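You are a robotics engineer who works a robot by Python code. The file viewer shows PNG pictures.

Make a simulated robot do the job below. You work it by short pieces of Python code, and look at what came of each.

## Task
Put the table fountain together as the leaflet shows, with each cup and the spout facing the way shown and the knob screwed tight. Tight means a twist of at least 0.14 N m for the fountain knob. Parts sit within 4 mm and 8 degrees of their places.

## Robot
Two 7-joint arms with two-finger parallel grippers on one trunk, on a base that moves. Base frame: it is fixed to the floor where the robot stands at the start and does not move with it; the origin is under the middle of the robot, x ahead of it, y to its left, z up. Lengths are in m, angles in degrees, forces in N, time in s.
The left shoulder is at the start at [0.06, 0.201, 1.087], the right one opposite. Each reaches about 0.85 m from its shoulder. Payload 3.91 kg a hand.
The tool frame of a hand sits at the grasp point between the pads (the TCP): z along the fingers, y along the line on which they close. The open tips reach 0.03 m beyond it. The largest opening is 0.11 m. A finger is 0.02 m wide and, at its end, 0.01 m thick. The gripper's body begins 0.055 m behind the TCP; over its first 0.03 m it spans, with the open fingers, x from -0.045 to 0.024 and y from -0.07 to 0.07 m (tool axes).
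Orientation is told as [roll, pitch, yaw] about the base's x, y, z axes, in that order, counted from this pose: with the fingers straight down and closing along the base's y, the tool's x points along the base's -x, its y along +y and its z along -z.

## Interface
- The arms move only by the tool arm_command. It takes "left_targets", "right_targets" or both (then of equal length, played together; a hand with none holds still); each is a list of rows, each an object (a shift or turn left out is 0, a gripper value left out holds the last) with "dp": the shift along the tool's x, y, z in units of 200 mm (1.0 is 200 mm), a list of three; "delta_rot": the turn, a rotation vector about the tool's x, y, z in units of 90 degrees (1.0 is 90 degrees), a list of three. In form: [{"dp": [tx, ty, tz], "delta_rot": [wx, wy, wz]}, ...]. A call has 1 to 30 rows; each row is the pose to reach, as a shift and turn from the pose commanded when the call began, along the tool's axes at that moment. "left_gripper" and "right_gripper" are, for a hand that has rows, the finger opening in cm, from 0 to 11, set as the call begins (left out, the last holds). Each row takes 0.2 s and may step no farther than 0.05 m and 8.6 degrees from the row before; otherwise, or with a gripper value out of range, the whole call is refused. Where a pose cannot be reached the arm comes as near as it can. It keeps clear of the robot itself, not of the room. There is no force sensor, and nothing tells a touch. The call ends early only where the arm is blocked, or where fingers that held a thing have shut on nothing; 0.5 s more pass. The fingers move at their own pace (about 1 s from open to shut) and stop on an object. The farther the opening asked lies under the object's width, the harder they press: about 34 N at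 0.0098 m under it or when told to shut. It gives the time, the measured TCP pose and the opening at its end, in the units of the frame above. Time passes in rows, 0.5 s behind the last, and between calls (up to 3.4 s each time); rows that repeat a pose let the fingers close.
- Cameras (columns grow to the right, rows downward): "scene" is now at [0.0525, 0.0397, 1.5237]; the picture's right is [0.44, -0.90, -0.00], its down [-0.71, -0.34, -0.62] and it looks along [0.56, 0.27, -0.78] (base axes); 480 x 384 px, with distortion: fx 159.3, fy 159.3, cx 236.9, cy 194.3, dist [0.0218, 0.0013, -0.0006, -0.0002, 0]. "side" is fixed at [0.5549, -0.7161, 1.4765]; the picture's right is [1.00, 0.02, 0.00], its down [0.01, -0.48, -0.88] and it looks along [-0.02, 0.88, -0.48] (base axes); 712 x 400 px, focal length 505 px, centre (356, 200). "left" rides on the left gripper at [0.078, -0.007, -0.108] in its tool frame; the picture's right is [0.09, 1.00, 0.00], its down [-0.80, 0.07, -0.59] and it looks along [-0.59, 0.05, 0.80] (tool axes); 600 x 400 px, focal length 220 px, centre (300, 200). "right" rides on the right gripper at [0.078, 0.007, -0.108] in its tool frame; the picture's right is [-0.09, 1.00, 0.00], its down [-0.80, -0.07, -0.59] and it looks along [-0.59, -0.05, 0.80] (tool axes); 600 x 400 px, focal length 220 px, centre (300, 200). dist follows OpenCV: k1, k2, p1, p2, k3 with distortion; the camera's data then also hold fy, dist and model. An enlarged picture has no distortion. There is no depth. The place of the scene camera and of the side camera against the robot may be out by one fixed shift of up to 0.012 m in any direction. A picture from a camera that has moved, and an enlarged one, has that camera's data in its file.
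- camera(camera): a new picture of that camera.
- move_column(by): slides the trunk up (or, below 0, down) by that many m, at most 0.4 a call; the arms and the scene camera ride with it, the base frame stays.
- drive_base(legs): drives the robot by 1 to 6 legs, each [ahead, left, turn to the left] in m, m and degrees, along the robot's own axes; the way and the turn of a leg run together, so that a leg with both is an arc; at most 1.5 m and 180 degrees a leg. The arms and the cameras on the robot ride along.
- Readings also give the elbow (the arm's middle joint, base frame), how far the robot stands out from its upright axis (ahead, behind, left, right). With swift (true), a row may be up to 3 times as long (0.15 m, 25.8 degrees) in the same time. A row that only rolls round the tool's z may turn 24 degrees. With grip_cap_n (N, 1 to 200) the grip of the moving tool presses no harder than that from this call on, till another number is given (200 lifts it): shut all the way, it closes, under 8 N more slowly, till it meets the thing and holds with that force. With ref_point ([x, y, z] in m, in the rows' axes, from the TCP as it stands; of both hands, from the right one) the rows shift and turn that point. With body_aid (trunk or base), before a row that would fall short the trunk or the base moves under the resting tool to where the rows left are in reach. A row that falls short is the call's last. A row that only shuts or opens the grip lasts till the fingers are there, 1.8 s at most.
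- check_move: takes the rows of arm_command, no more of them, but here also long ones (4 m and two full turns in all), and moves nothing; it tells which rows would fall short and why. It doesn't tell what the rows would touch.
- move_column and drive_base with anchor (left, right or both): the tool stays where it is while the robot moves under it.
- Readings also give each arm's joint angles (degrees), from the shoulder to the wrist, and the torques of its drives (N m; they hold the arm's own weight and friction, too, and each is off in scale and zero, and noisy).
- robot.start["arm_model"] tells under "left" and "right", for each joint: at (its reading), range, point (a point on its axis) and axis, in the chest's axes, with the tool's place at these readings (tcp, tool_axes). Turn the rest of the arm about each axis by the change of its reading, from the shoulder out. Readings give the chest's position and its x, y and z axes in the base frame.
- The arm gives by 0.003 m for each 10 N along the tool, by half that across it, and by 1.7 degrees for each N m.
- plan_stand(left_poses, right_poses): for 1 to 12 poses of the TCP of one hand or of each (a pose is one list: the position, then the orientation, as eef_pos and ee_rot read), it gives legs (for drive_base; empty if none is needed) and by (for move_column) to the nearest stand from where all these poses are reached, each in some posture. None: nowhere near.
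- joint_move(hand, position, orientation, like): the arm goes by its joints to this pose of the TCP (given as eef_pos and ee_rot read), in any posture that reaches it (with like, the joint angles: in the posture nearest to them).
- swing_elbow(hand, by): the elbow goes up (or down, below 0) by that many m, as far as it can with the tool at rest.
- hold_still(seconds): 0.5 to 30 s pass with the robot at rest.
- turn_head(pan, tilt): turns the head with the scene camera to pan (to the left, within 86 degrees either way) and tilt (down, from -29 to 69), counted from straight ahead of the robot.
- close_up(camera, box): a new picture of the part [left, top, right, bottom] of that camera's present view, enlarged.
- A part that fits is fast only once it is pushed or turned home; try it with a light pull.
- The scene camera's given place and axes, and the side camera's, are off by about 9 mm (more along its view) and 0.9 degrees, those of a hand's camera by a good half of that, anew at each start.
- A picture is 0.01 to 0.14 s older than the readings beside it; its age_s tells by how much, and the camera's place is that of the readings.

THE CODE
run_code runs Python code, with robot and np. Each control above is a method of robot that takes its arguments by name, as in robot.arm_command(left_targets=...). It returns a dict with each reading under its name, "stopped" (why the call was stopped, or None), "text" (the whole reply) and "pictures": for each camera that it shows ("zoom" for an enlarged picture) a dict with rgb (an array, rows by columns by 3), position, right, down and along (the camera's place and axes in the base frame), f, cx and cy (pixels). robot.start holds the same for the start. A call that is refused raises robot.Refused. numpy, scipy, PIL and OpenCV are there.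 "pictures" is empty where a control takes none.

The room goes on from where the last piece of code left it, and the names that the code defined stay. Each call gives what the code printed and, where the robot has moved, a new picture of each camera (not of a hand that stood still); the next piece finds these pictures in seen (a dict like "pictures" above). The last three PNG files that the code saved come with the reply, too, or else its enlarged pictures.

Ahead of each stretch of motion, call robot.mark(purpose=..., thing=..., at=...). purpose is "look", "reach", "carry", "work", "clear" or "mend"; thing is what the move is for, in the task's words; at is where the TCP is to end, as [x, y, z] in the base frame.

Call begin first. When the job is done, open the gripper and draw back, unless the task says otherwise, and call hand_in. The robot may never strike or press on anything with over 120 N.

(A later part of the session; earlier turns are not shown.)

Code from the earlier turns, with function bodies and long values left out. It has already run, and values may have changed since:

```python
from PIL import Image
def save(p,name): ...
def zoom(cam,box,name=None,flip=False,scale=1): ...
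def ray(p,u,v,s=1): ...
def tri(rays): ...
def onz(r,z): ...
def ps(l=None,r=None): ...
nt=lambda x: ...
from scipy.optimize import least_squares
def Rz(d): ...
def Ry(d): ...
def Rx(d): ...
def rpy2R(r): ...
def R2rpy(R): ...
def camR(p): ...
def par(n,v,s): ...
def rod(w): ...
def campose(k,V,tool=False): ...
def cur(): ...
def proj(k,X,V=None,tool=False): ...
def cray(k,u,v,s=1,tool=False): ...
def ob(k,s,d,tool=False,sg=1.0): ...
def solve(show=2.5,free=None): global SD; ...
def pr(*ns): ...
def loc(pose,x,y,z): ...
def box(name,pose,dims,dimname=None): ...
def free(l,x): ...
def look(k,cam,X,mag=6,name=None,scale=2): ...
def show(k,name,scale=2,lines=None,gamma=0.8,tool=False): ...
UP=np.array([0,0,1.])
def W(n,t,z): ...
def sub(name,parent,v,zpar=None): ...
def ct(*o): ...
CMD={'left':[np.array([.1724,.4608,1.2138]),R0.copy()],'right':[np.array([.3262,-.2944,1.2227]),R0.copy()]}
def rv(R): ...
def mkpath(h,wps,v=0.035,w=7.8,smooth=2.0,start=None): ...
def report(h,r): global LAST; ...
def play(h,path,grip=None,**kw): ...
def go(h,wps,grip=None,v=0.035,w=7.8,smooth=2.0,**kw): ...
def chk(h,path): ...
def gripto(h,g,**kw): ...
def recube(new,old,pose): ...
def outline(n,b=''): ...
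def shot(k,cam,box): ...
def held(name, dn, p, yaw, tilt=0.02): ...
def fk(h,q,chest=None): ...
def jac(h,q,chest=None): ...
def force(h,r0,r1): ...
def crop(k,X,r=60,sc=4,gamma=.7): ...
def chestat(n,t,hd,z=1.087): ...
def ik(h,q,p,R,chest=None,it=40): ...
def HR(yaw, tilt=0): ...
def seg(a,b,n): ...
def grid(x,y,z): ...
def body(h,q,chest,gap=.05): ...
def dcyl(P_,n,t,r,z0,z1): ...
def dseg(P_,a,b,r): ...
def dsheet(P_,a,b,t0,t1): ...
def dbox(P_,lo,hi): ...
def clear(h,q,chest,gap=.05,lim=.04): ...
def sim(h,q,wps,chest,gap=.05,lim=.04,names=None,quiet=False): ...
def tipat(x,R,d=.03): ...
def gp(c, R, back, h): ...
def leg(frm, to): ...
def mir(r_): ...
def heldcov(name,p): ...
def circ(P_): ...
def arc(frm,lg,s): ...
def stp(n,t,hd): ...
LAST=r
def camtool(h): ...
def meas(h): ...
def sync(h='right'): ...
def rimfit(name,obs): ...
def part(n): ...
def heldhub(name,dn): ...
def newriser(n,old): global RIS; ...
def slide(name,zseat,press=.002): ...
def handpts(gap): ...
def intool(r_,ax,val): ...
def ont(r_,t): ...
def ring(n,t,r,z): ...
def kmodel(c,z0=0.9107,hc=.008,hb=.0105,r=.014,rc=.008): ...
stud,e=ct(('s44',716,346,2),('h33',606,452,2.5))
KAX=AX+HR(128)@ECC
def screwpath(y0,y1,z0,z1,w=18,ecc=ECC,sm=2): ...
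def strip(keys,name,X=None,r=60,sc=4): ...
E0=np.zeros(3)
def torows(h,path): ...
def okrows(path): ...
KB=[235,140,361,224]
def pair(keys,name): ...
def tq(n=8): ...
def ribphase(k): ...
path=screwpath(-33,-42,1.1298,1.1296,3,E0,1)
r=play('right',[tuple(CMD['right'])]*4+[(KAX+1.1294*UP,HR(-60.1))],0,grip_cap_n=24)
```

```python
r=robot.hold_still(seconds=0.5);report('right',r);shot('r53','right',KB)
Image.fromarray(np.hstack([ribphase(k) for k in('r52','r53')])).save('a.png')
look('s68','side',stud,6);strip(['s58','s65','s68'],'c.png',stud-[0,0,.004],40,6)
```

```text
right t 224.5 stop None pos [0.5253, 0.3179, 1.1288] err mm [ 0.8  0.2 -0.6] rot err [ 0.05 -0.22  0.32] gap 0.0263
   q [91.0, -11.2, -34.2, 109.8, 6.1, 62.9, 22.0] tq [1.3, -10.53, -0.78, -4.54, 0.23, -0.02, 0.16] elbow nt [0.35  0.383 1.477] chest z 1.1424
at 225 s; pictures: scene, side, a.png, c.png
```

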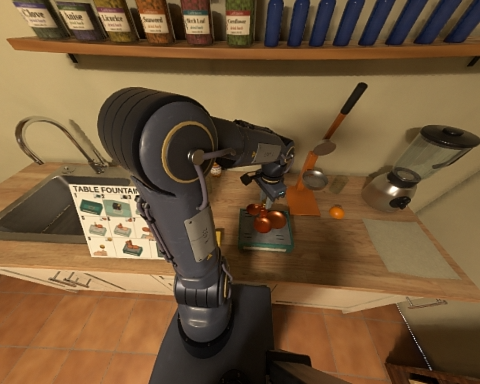

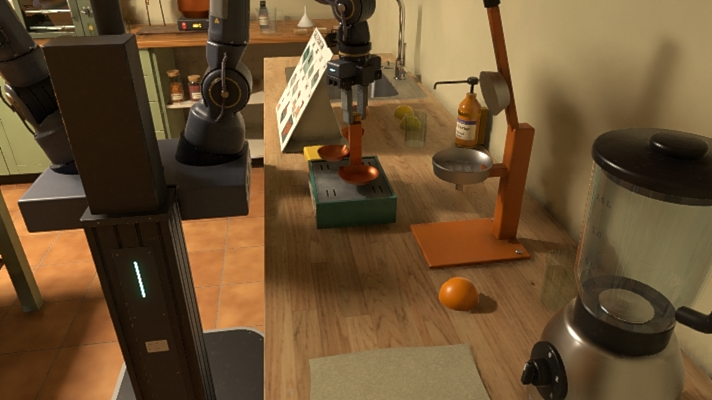

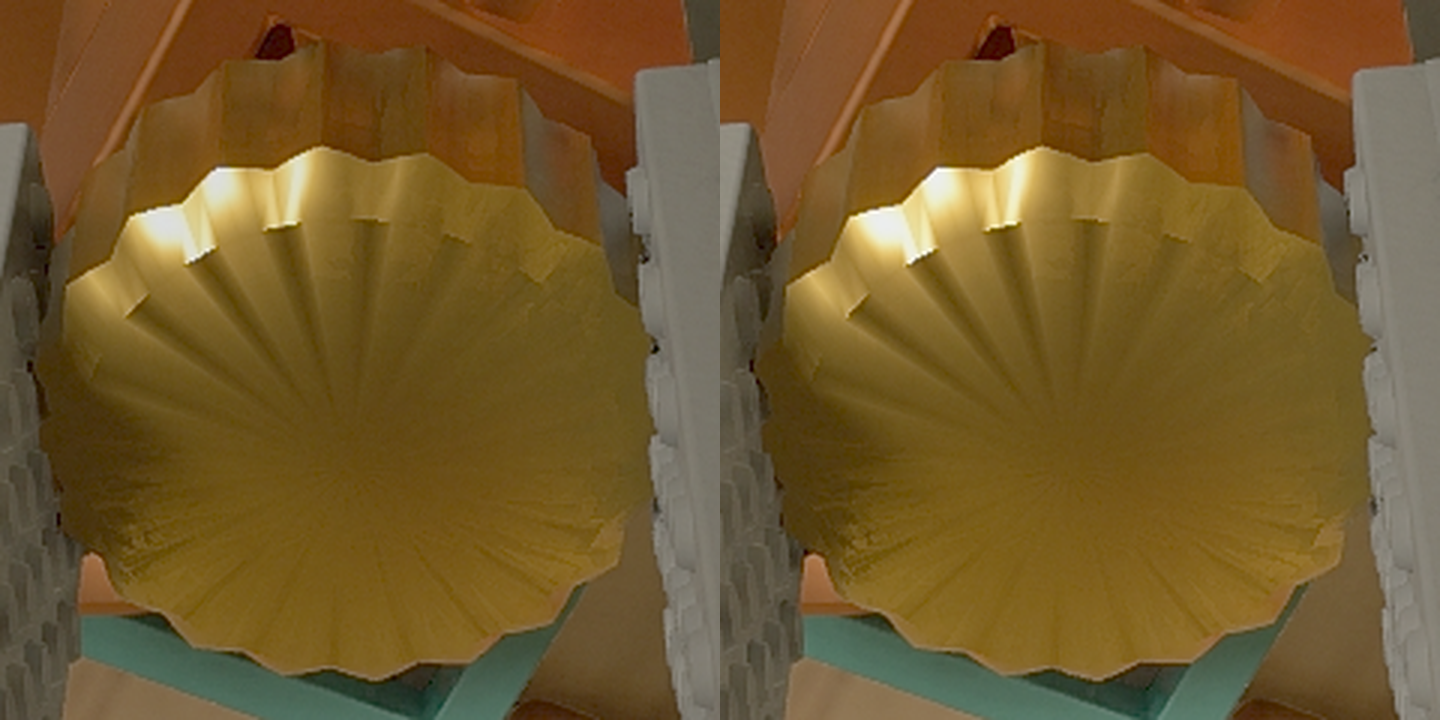

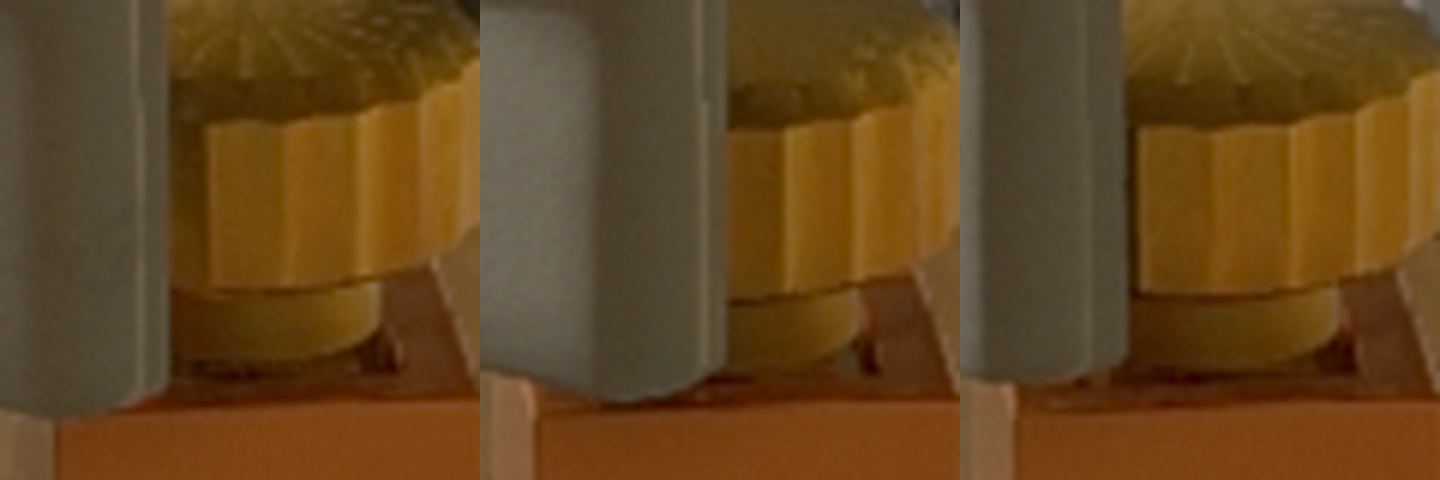

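```python
robot.mark(purpose='work',thing='knob',at=(KAX+1.1293*UP).tolist())
r=play('right',[(KAX+1.1293*UP,HR(-70.1))]);shot('r54','right',KB)
look('s69','side',W(.574,.2145,1.02),3)
Image.fromarray(np.hstack([ribphase(k) for k in('r53','r54')])).save('a.png');pair(('s59','s69'),'b.png')
look('s70','side',stud,6);strip(['s65','s68','s70'],'c.png',stud-[0,0,.004],40,6)
```

```text
right t 225.1 stop None pos [0.5254, 0.3184, 1.1298] err mm [0.9 0.7 0.5] rot err [-0.12 -0.19  0.52] gap 0.027
   q [92.3, -11.0, -33.0, 109.8, 6.3, 63.0, 31.6] tq [1.72, -9.81, -0.55, -4.78, 0.27, -0.04, 0.35] elbow nt [0.355 0.388 1.477] chest z 1.1424
at 225 s; pictures: scene, right, side, a.png, b.png, c.png
```

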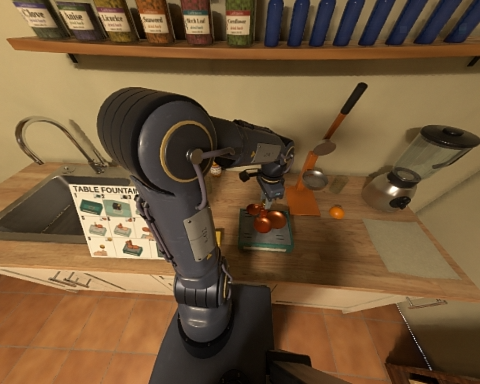

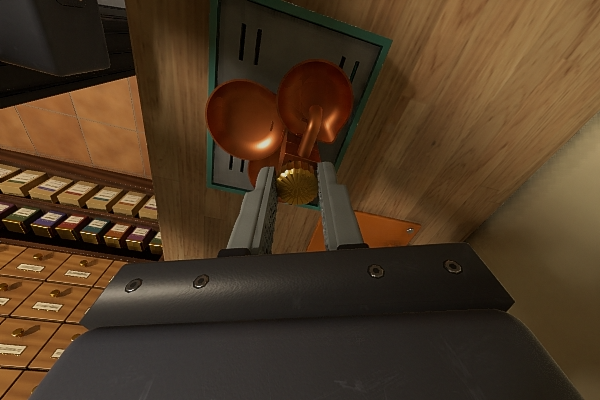

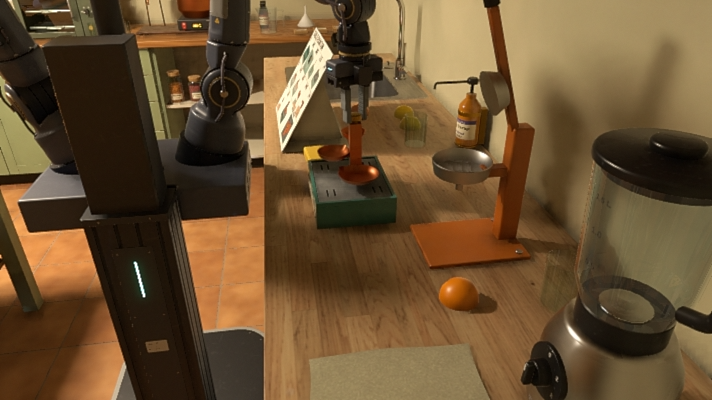

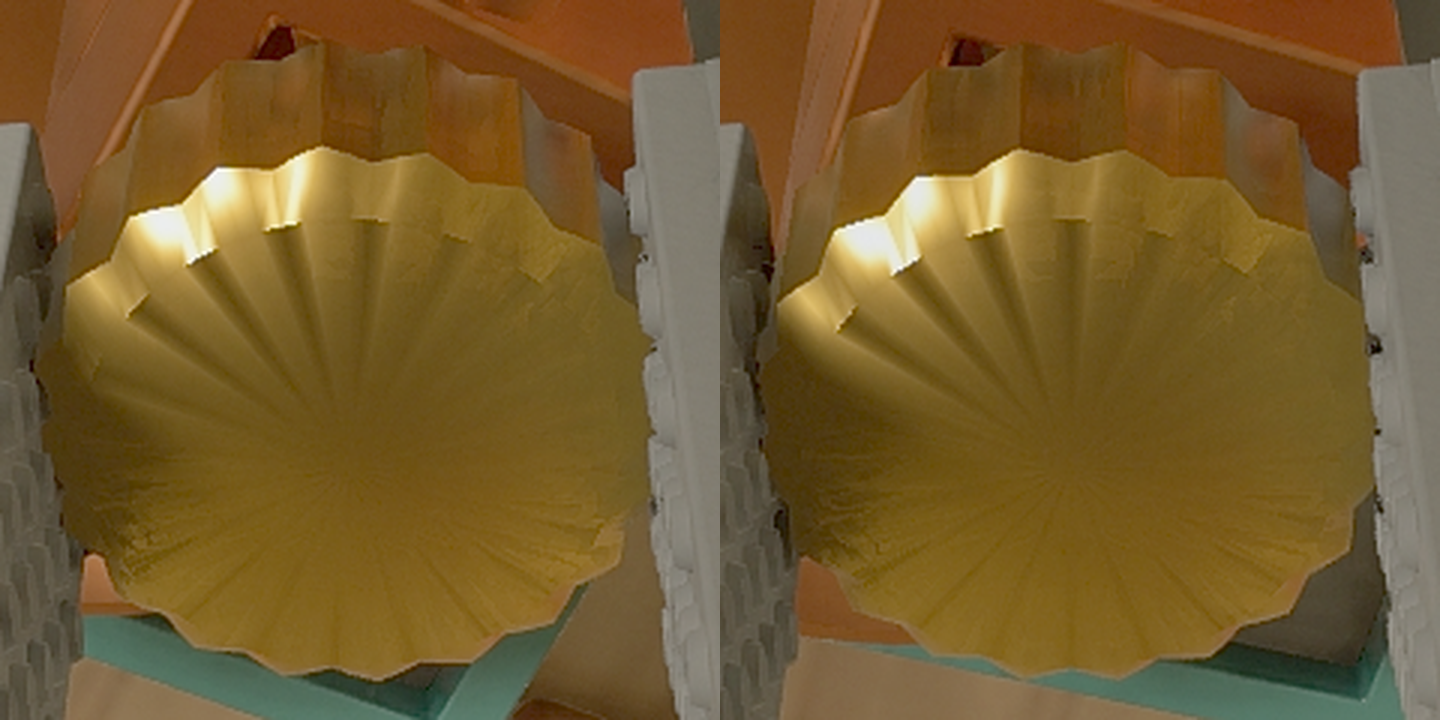

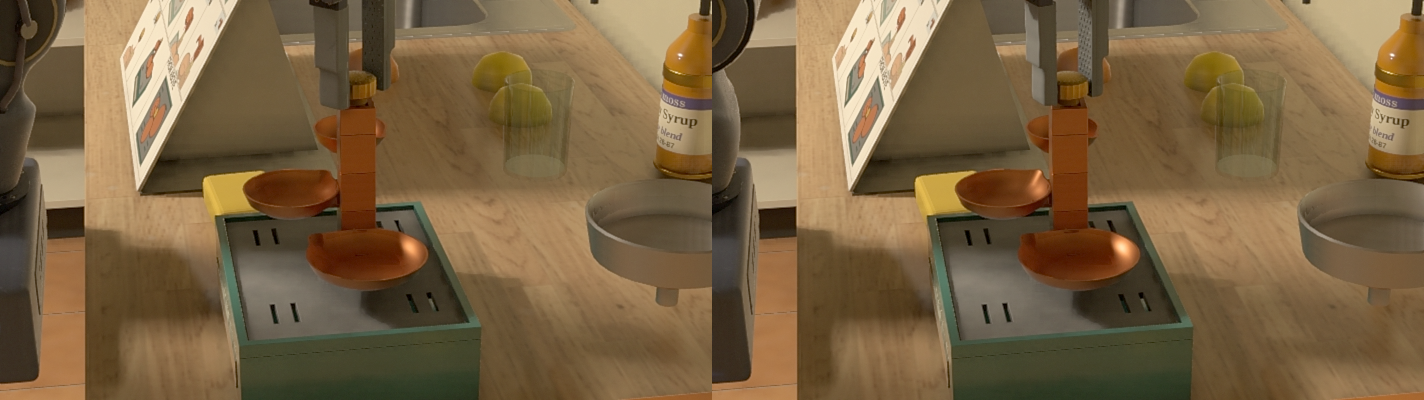

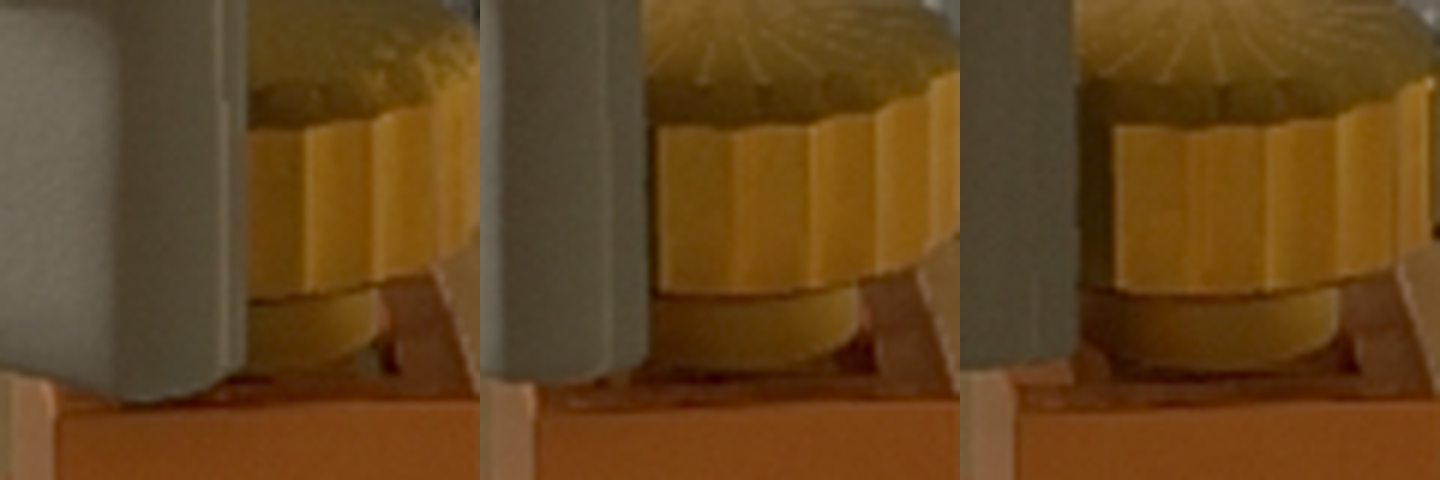

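```python
END=W(.50,.04,1.22)
wp=[(KAX+1.175*UP,None,.02),(W(.555,.17,1.215),HR(-55)),(END,HR(-20))]
sim('right',np.array(LAST['right_joint angles']),wp,None,.06,.05)
st=(KAX+1.1296*UP,HR(-69.7));path=[st]*4+mkpath('right',wp,start=st)
robot.mark(purpose='clear',thing='knob',at=END.tolist())
if okrows(path):
    r=play('right',path,6.0,grip_cap_n=200);sync()
    C=W(.574,.2145,1.02)
    look('s71','side',C,3,'a.png',2);look('h37','scene',C,4.5,'b.png',2.5);look('r55','right',C,1.6,'c.png',2)
```

```text
0 [ 93 -15 -32 104   4  71  34]  elb [0.33 0.39 1.48] {'hand/riser': 0.021, 'hand/fount': 0.014}
1 [ 92 -14 -42  97   4  79  10]  elb [0.34 0.39 1.48] {}
2 [110  16 -70  83  35  91 -69]  elb [0.49 0.35 1.42] {}
right t 228.5 stop None pos [0.4833, 0.1325, 1.219] err mm [-0.6  0.5 -1. ] rot err [ 0.18 -0.13 -0.08] gap 0.0599
   q [112.1, 14.5, -66.7, 83.0, 33.6, 90.4, -67.7] tq [2.27, -16.97, -3.71, -4.31, -0.1, -0.05, 0.06] elbow nt [0.488 0.352 1.421] chest z 1.1426
   sync [-0.1  0.1 -0.2] [ 0.01 -0.02 -0.01]
at 228 s; pictures: scene, right, side, a.png, b.png, c.png
```

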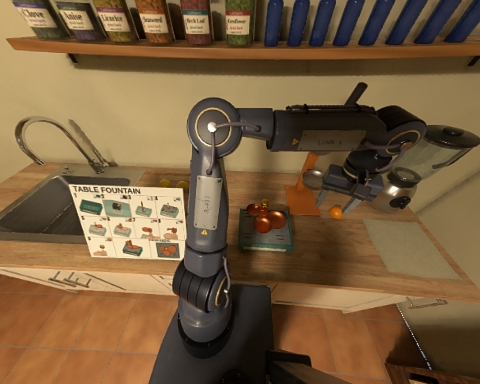

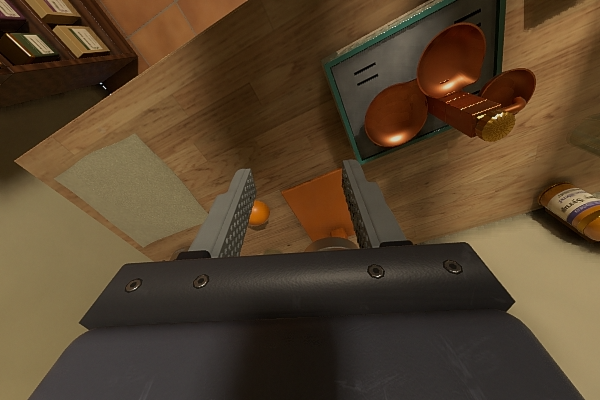

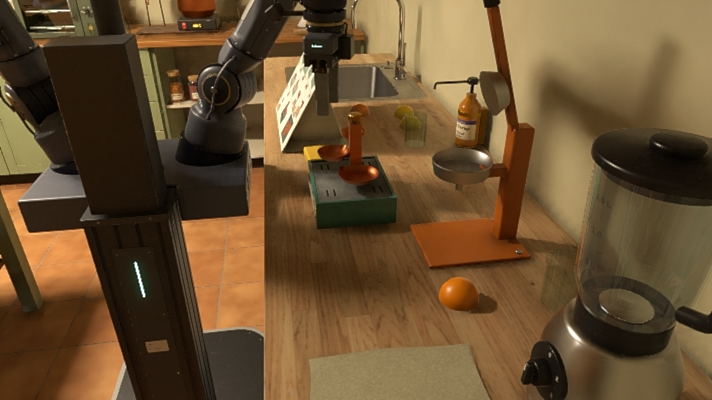

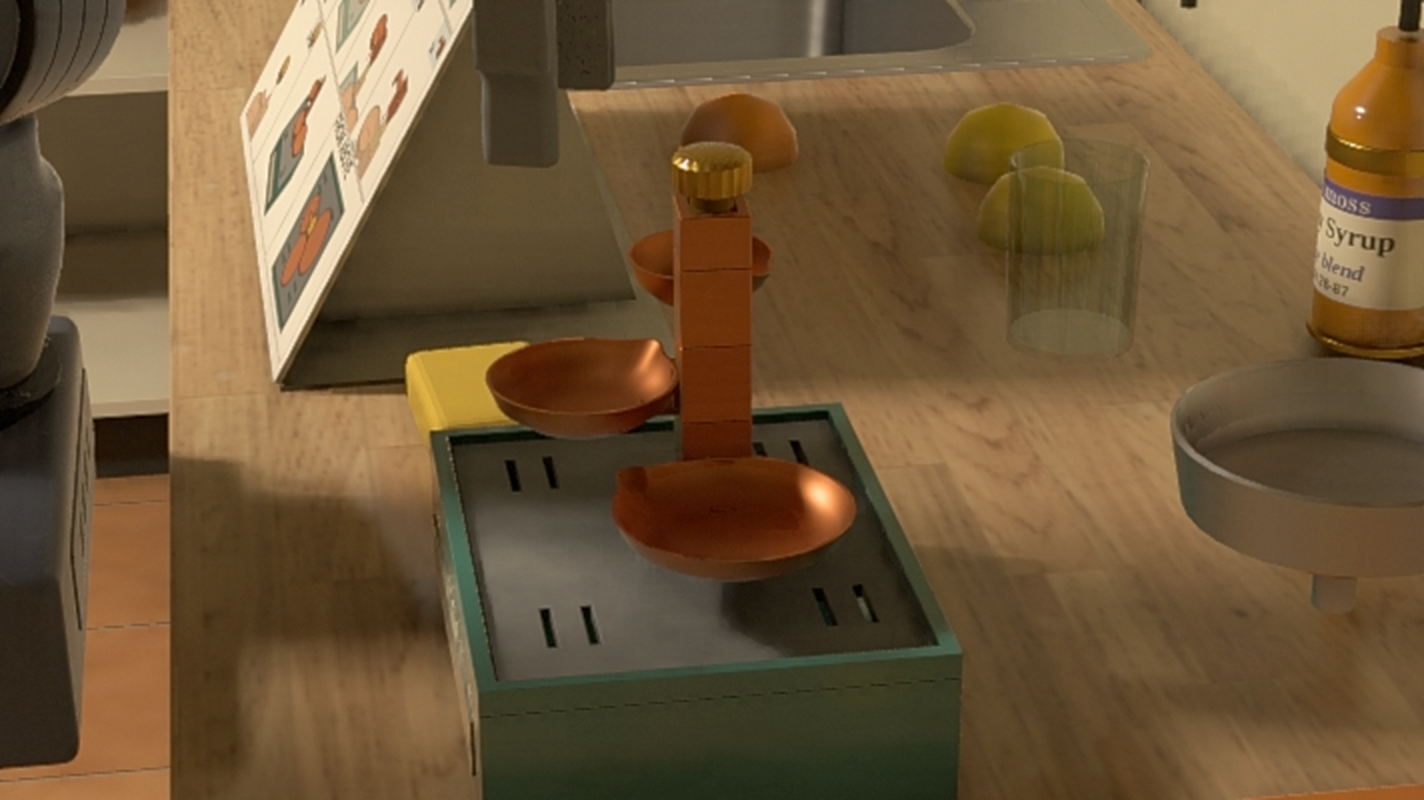

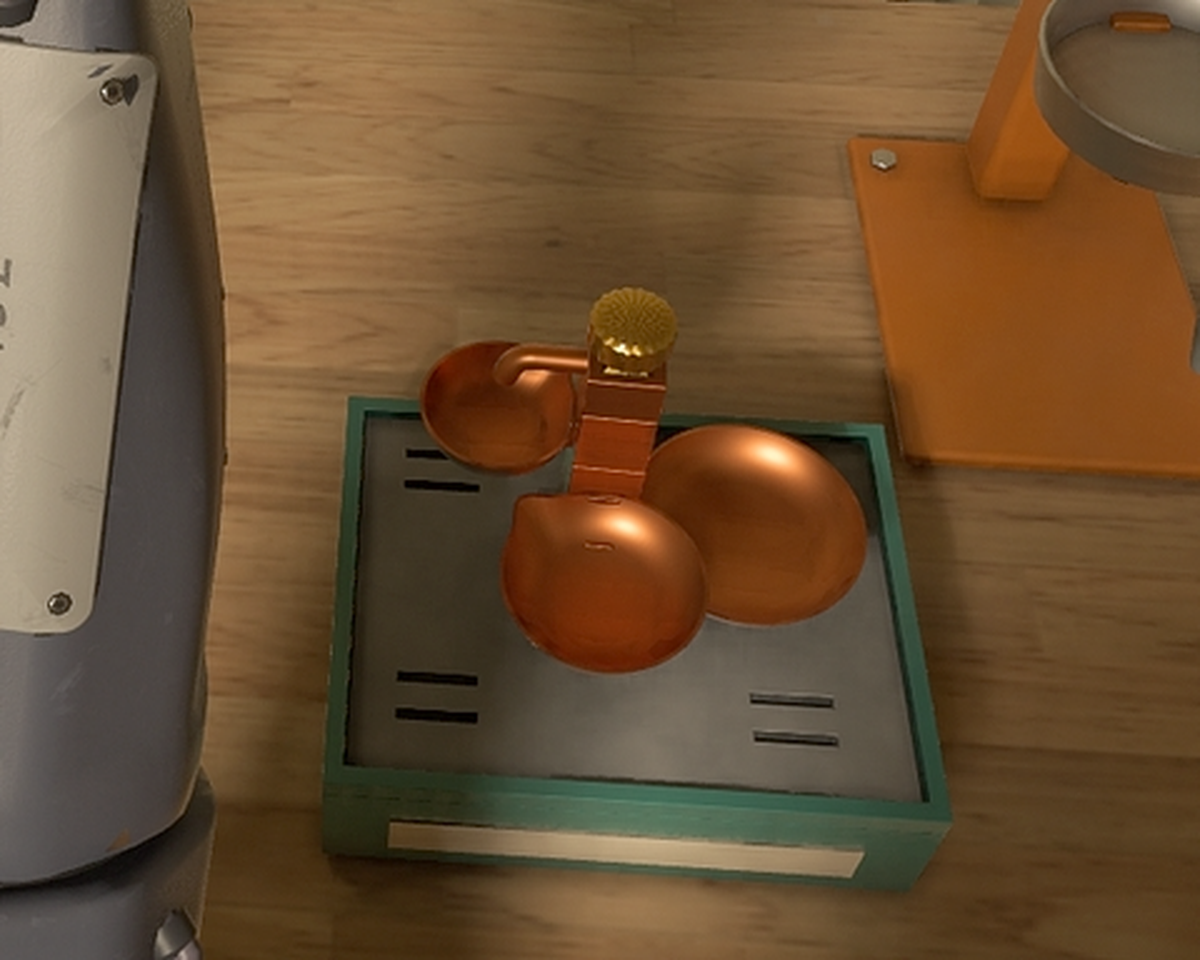

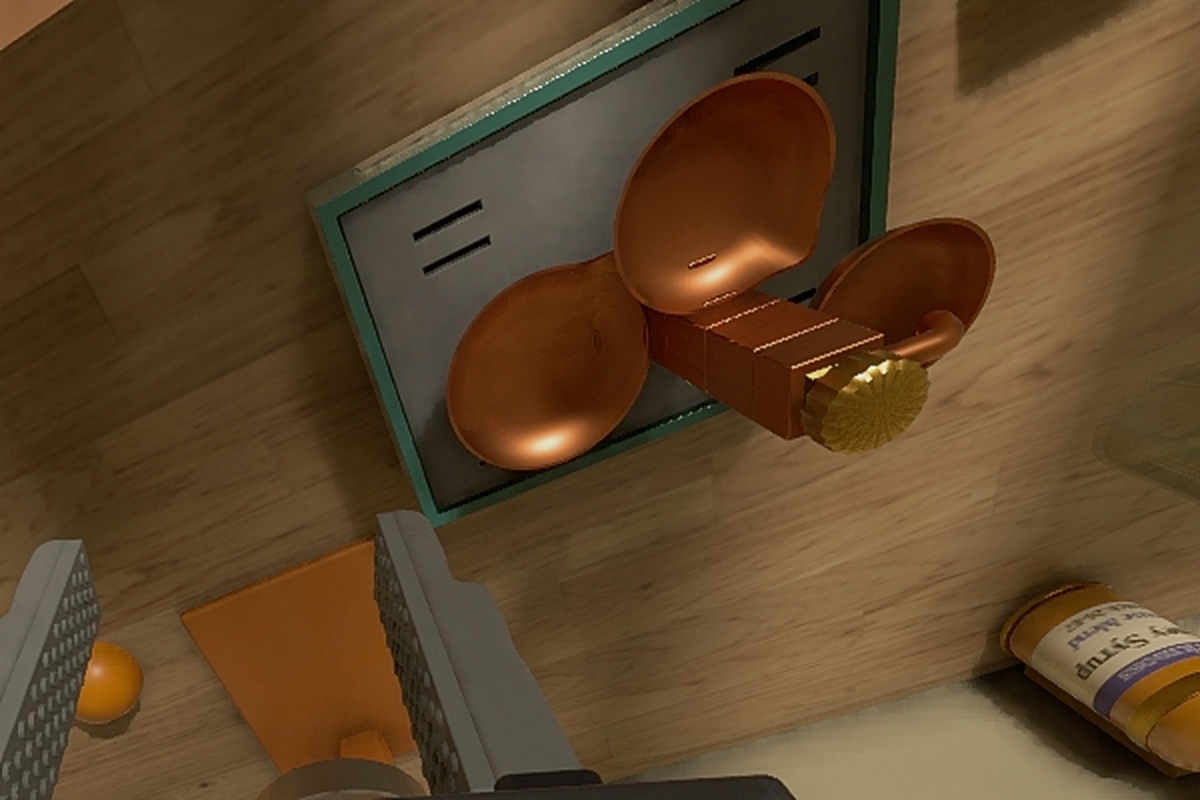

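```python
shot('h38','scene',[108,205,192,272]);show('h38','a.png',2.5,gamma=1.2)
a=robot.start['pictures']['side']['rgb'];b=robot.camera(camera='side')['pictures']['side']['rgb']
Image.fromarray(np.hstack([a[:,240:],b[:,240:]])).resize((1652,700),Image.LANCZOS).save('b.png')
look('s72','side',stud,6,'c.png',2)
```

```text
at 228 s; pictures: a.png, b.png, c.png
```

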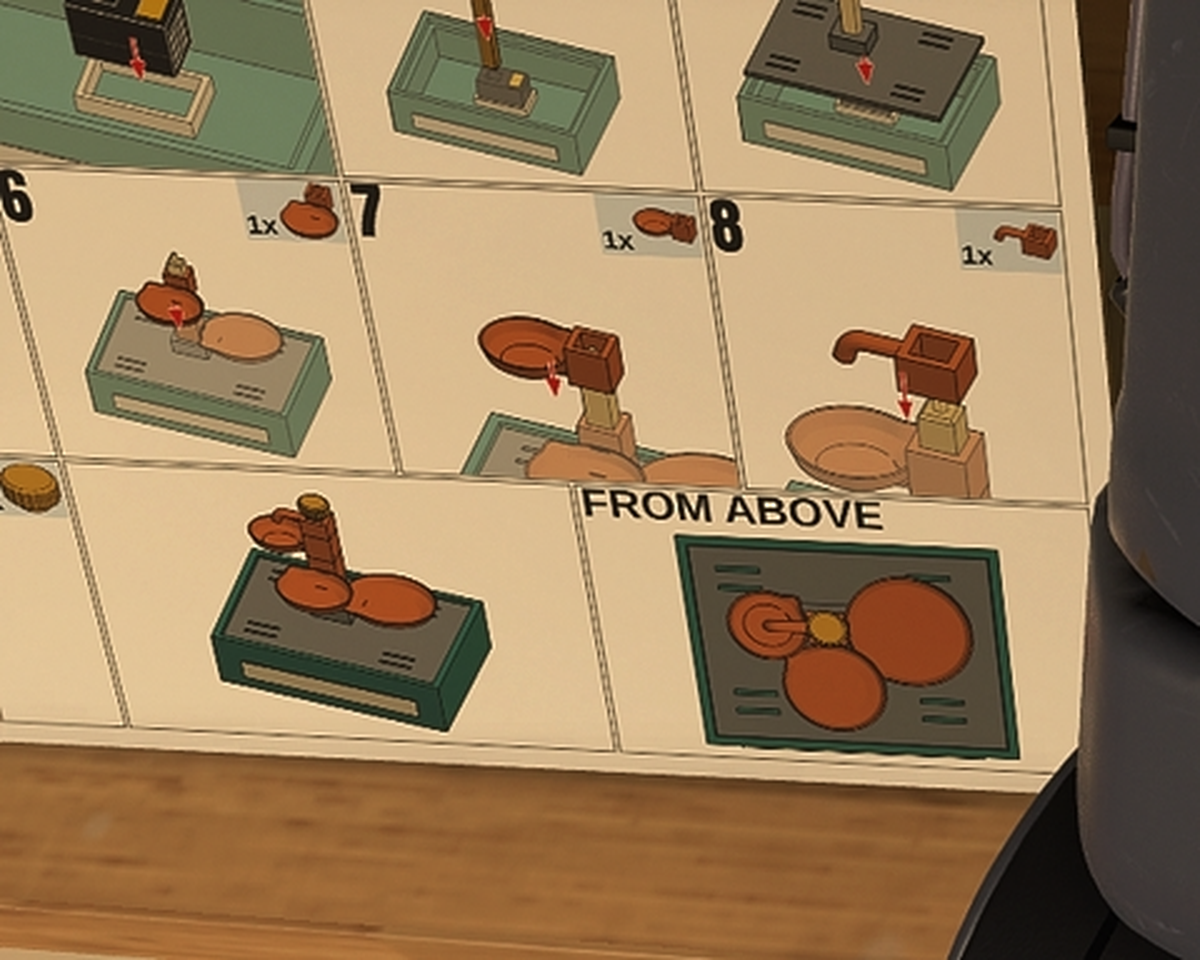

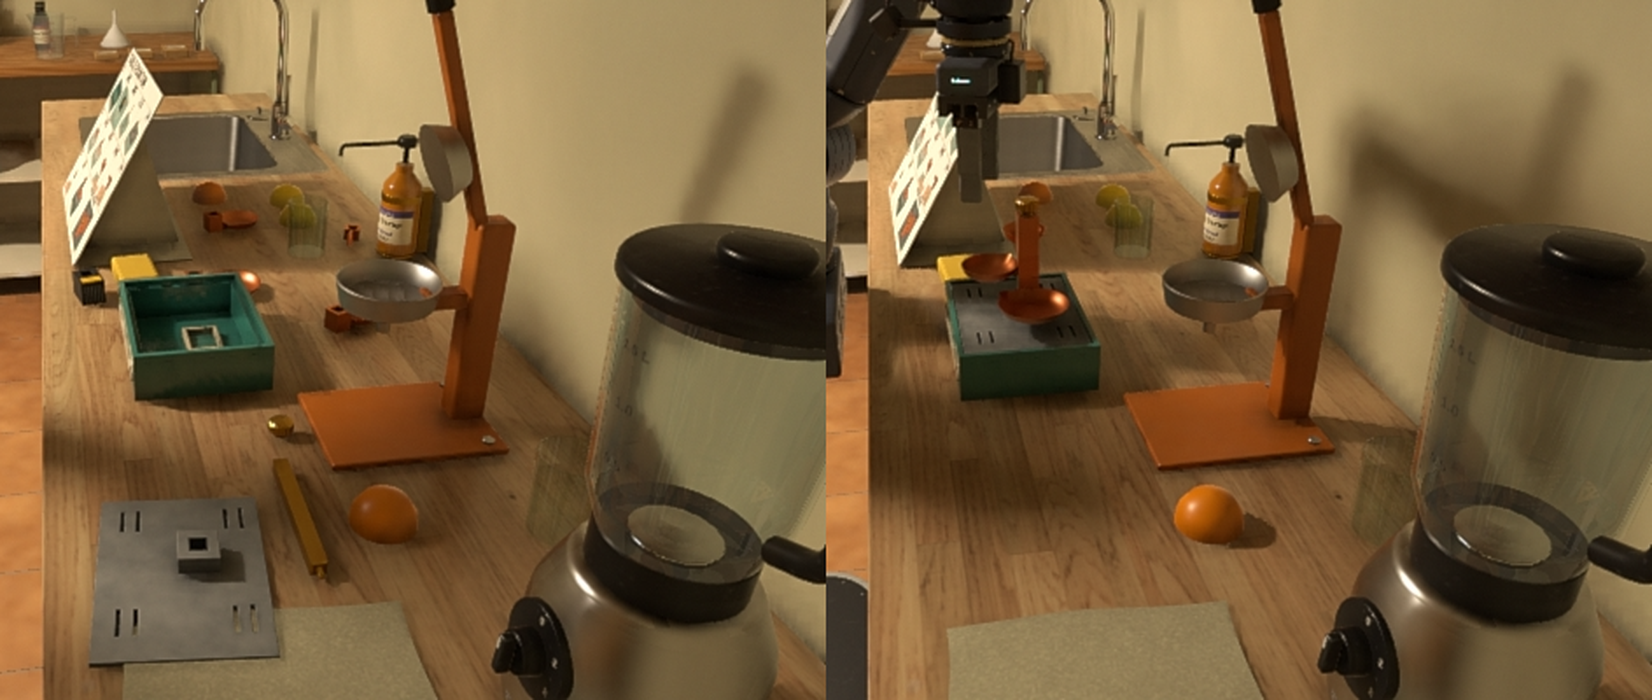

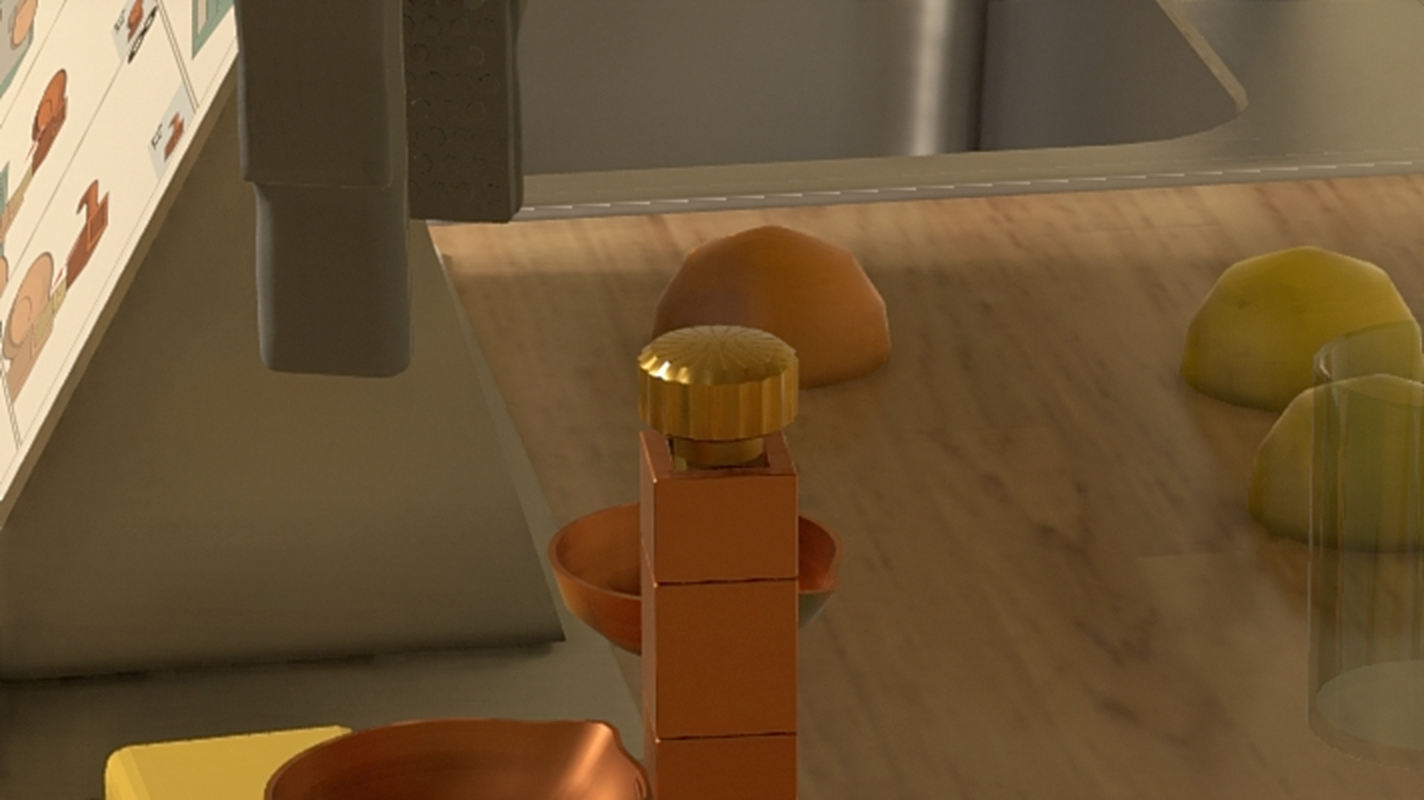

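```python
def P(u,v,z,k='h37',s=2.5): return nt(onz(cray(k,u,v,s),z))
def ang(a,b): d=b-a;return np.degrees(np.arctan2(d[1],d[0]))
B=[P(*x,.972) for x in((349,397),(884,424),(951,820),(327,782))]
print('basin long edges',ang(B[1],B[0]),ang(B[2],B[3]),'centre',np.mean(B,0))
print('hub front edges',ang(P(666,386,1.0954),P(587,381,1.0954)),ang(P(659,421,1.0754),P(583,415,1.0754)),ang(P(646,473,1.0454),P(574,467,1.0454)))
kt,e=ct(('s72',719,338,2),('h37',635,320,2.5));print('knob top',nt(kt),e)
ax=np.array([.5744,.2148])
def fitrim(obs,x0):
    def f(x): return [np.linalg.norm(nt(onz(cray(k,u,v,s),x[2]))[:2]-x[:2])-x[3] for k,s,L in obs for u,v in L]
    s=least_squares(f,x0);return s.x,np.abs(s.fun).max()
for nm,obs,x0 in (('large',[('h37',2.5,[(730,425),(800,441),(850,487),(867,540),(850,592),(780,624),(720,615),(680,435)]),('r55',2,[(447,400),(470,332),(520,282),(470,447),(530,470),(590,447),(635,385)])],[.574,.16,1.0,.045]),
 ('middle',[('h37',2.5,[(502,570),(520,625),(560,660),(610,673),(670,656),(707,590),(690,540),(650,507)]),('r55',2,[(615,240),(635,165),(690,102),(765,72),(820,97),(836,150),(635,297),(680,315)])],[.52,.2145,1.035,.038]),
 ('small',[('h37',2.5,[(421,400),(440,360),(490,341),(435,442),(470,466),(510,473),(550,461),(575,420)]),('r55',2,[(940,218),(985,232),(996,265),(980,318),(880,235),(840,270)])],[.574,.26,1.065,.03])):
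    x,e=fitrim(obs,x0);print(nm,x.round(4),'res',round(e,4),'dir',round(ang(ax,x[:2]),1))
```

```text
basin long edges 90.28217195398503 90.19532565856747 centre [0.5586 0.2013 0.972 ]
hub front edges 89.308595130127 88.26598499821574 88.0936413439757
knob top [0.5742 0.2159 1.1161] [0.0011 0.0011]
large [0.5728 0.1586 1.0031 0.043 ] res 0.0019 dir -91.7
middle [0.5256 0.218  1.0332 0.0355] res 0.0007 dir 176.2
small [0.5754 0.2561 1.0626 0.0282] res 0.0016 dir 88.6
at 228 s; pictures: none, as the robot has not moved
```

Request:
hand_in()

```text
Handed in.
```

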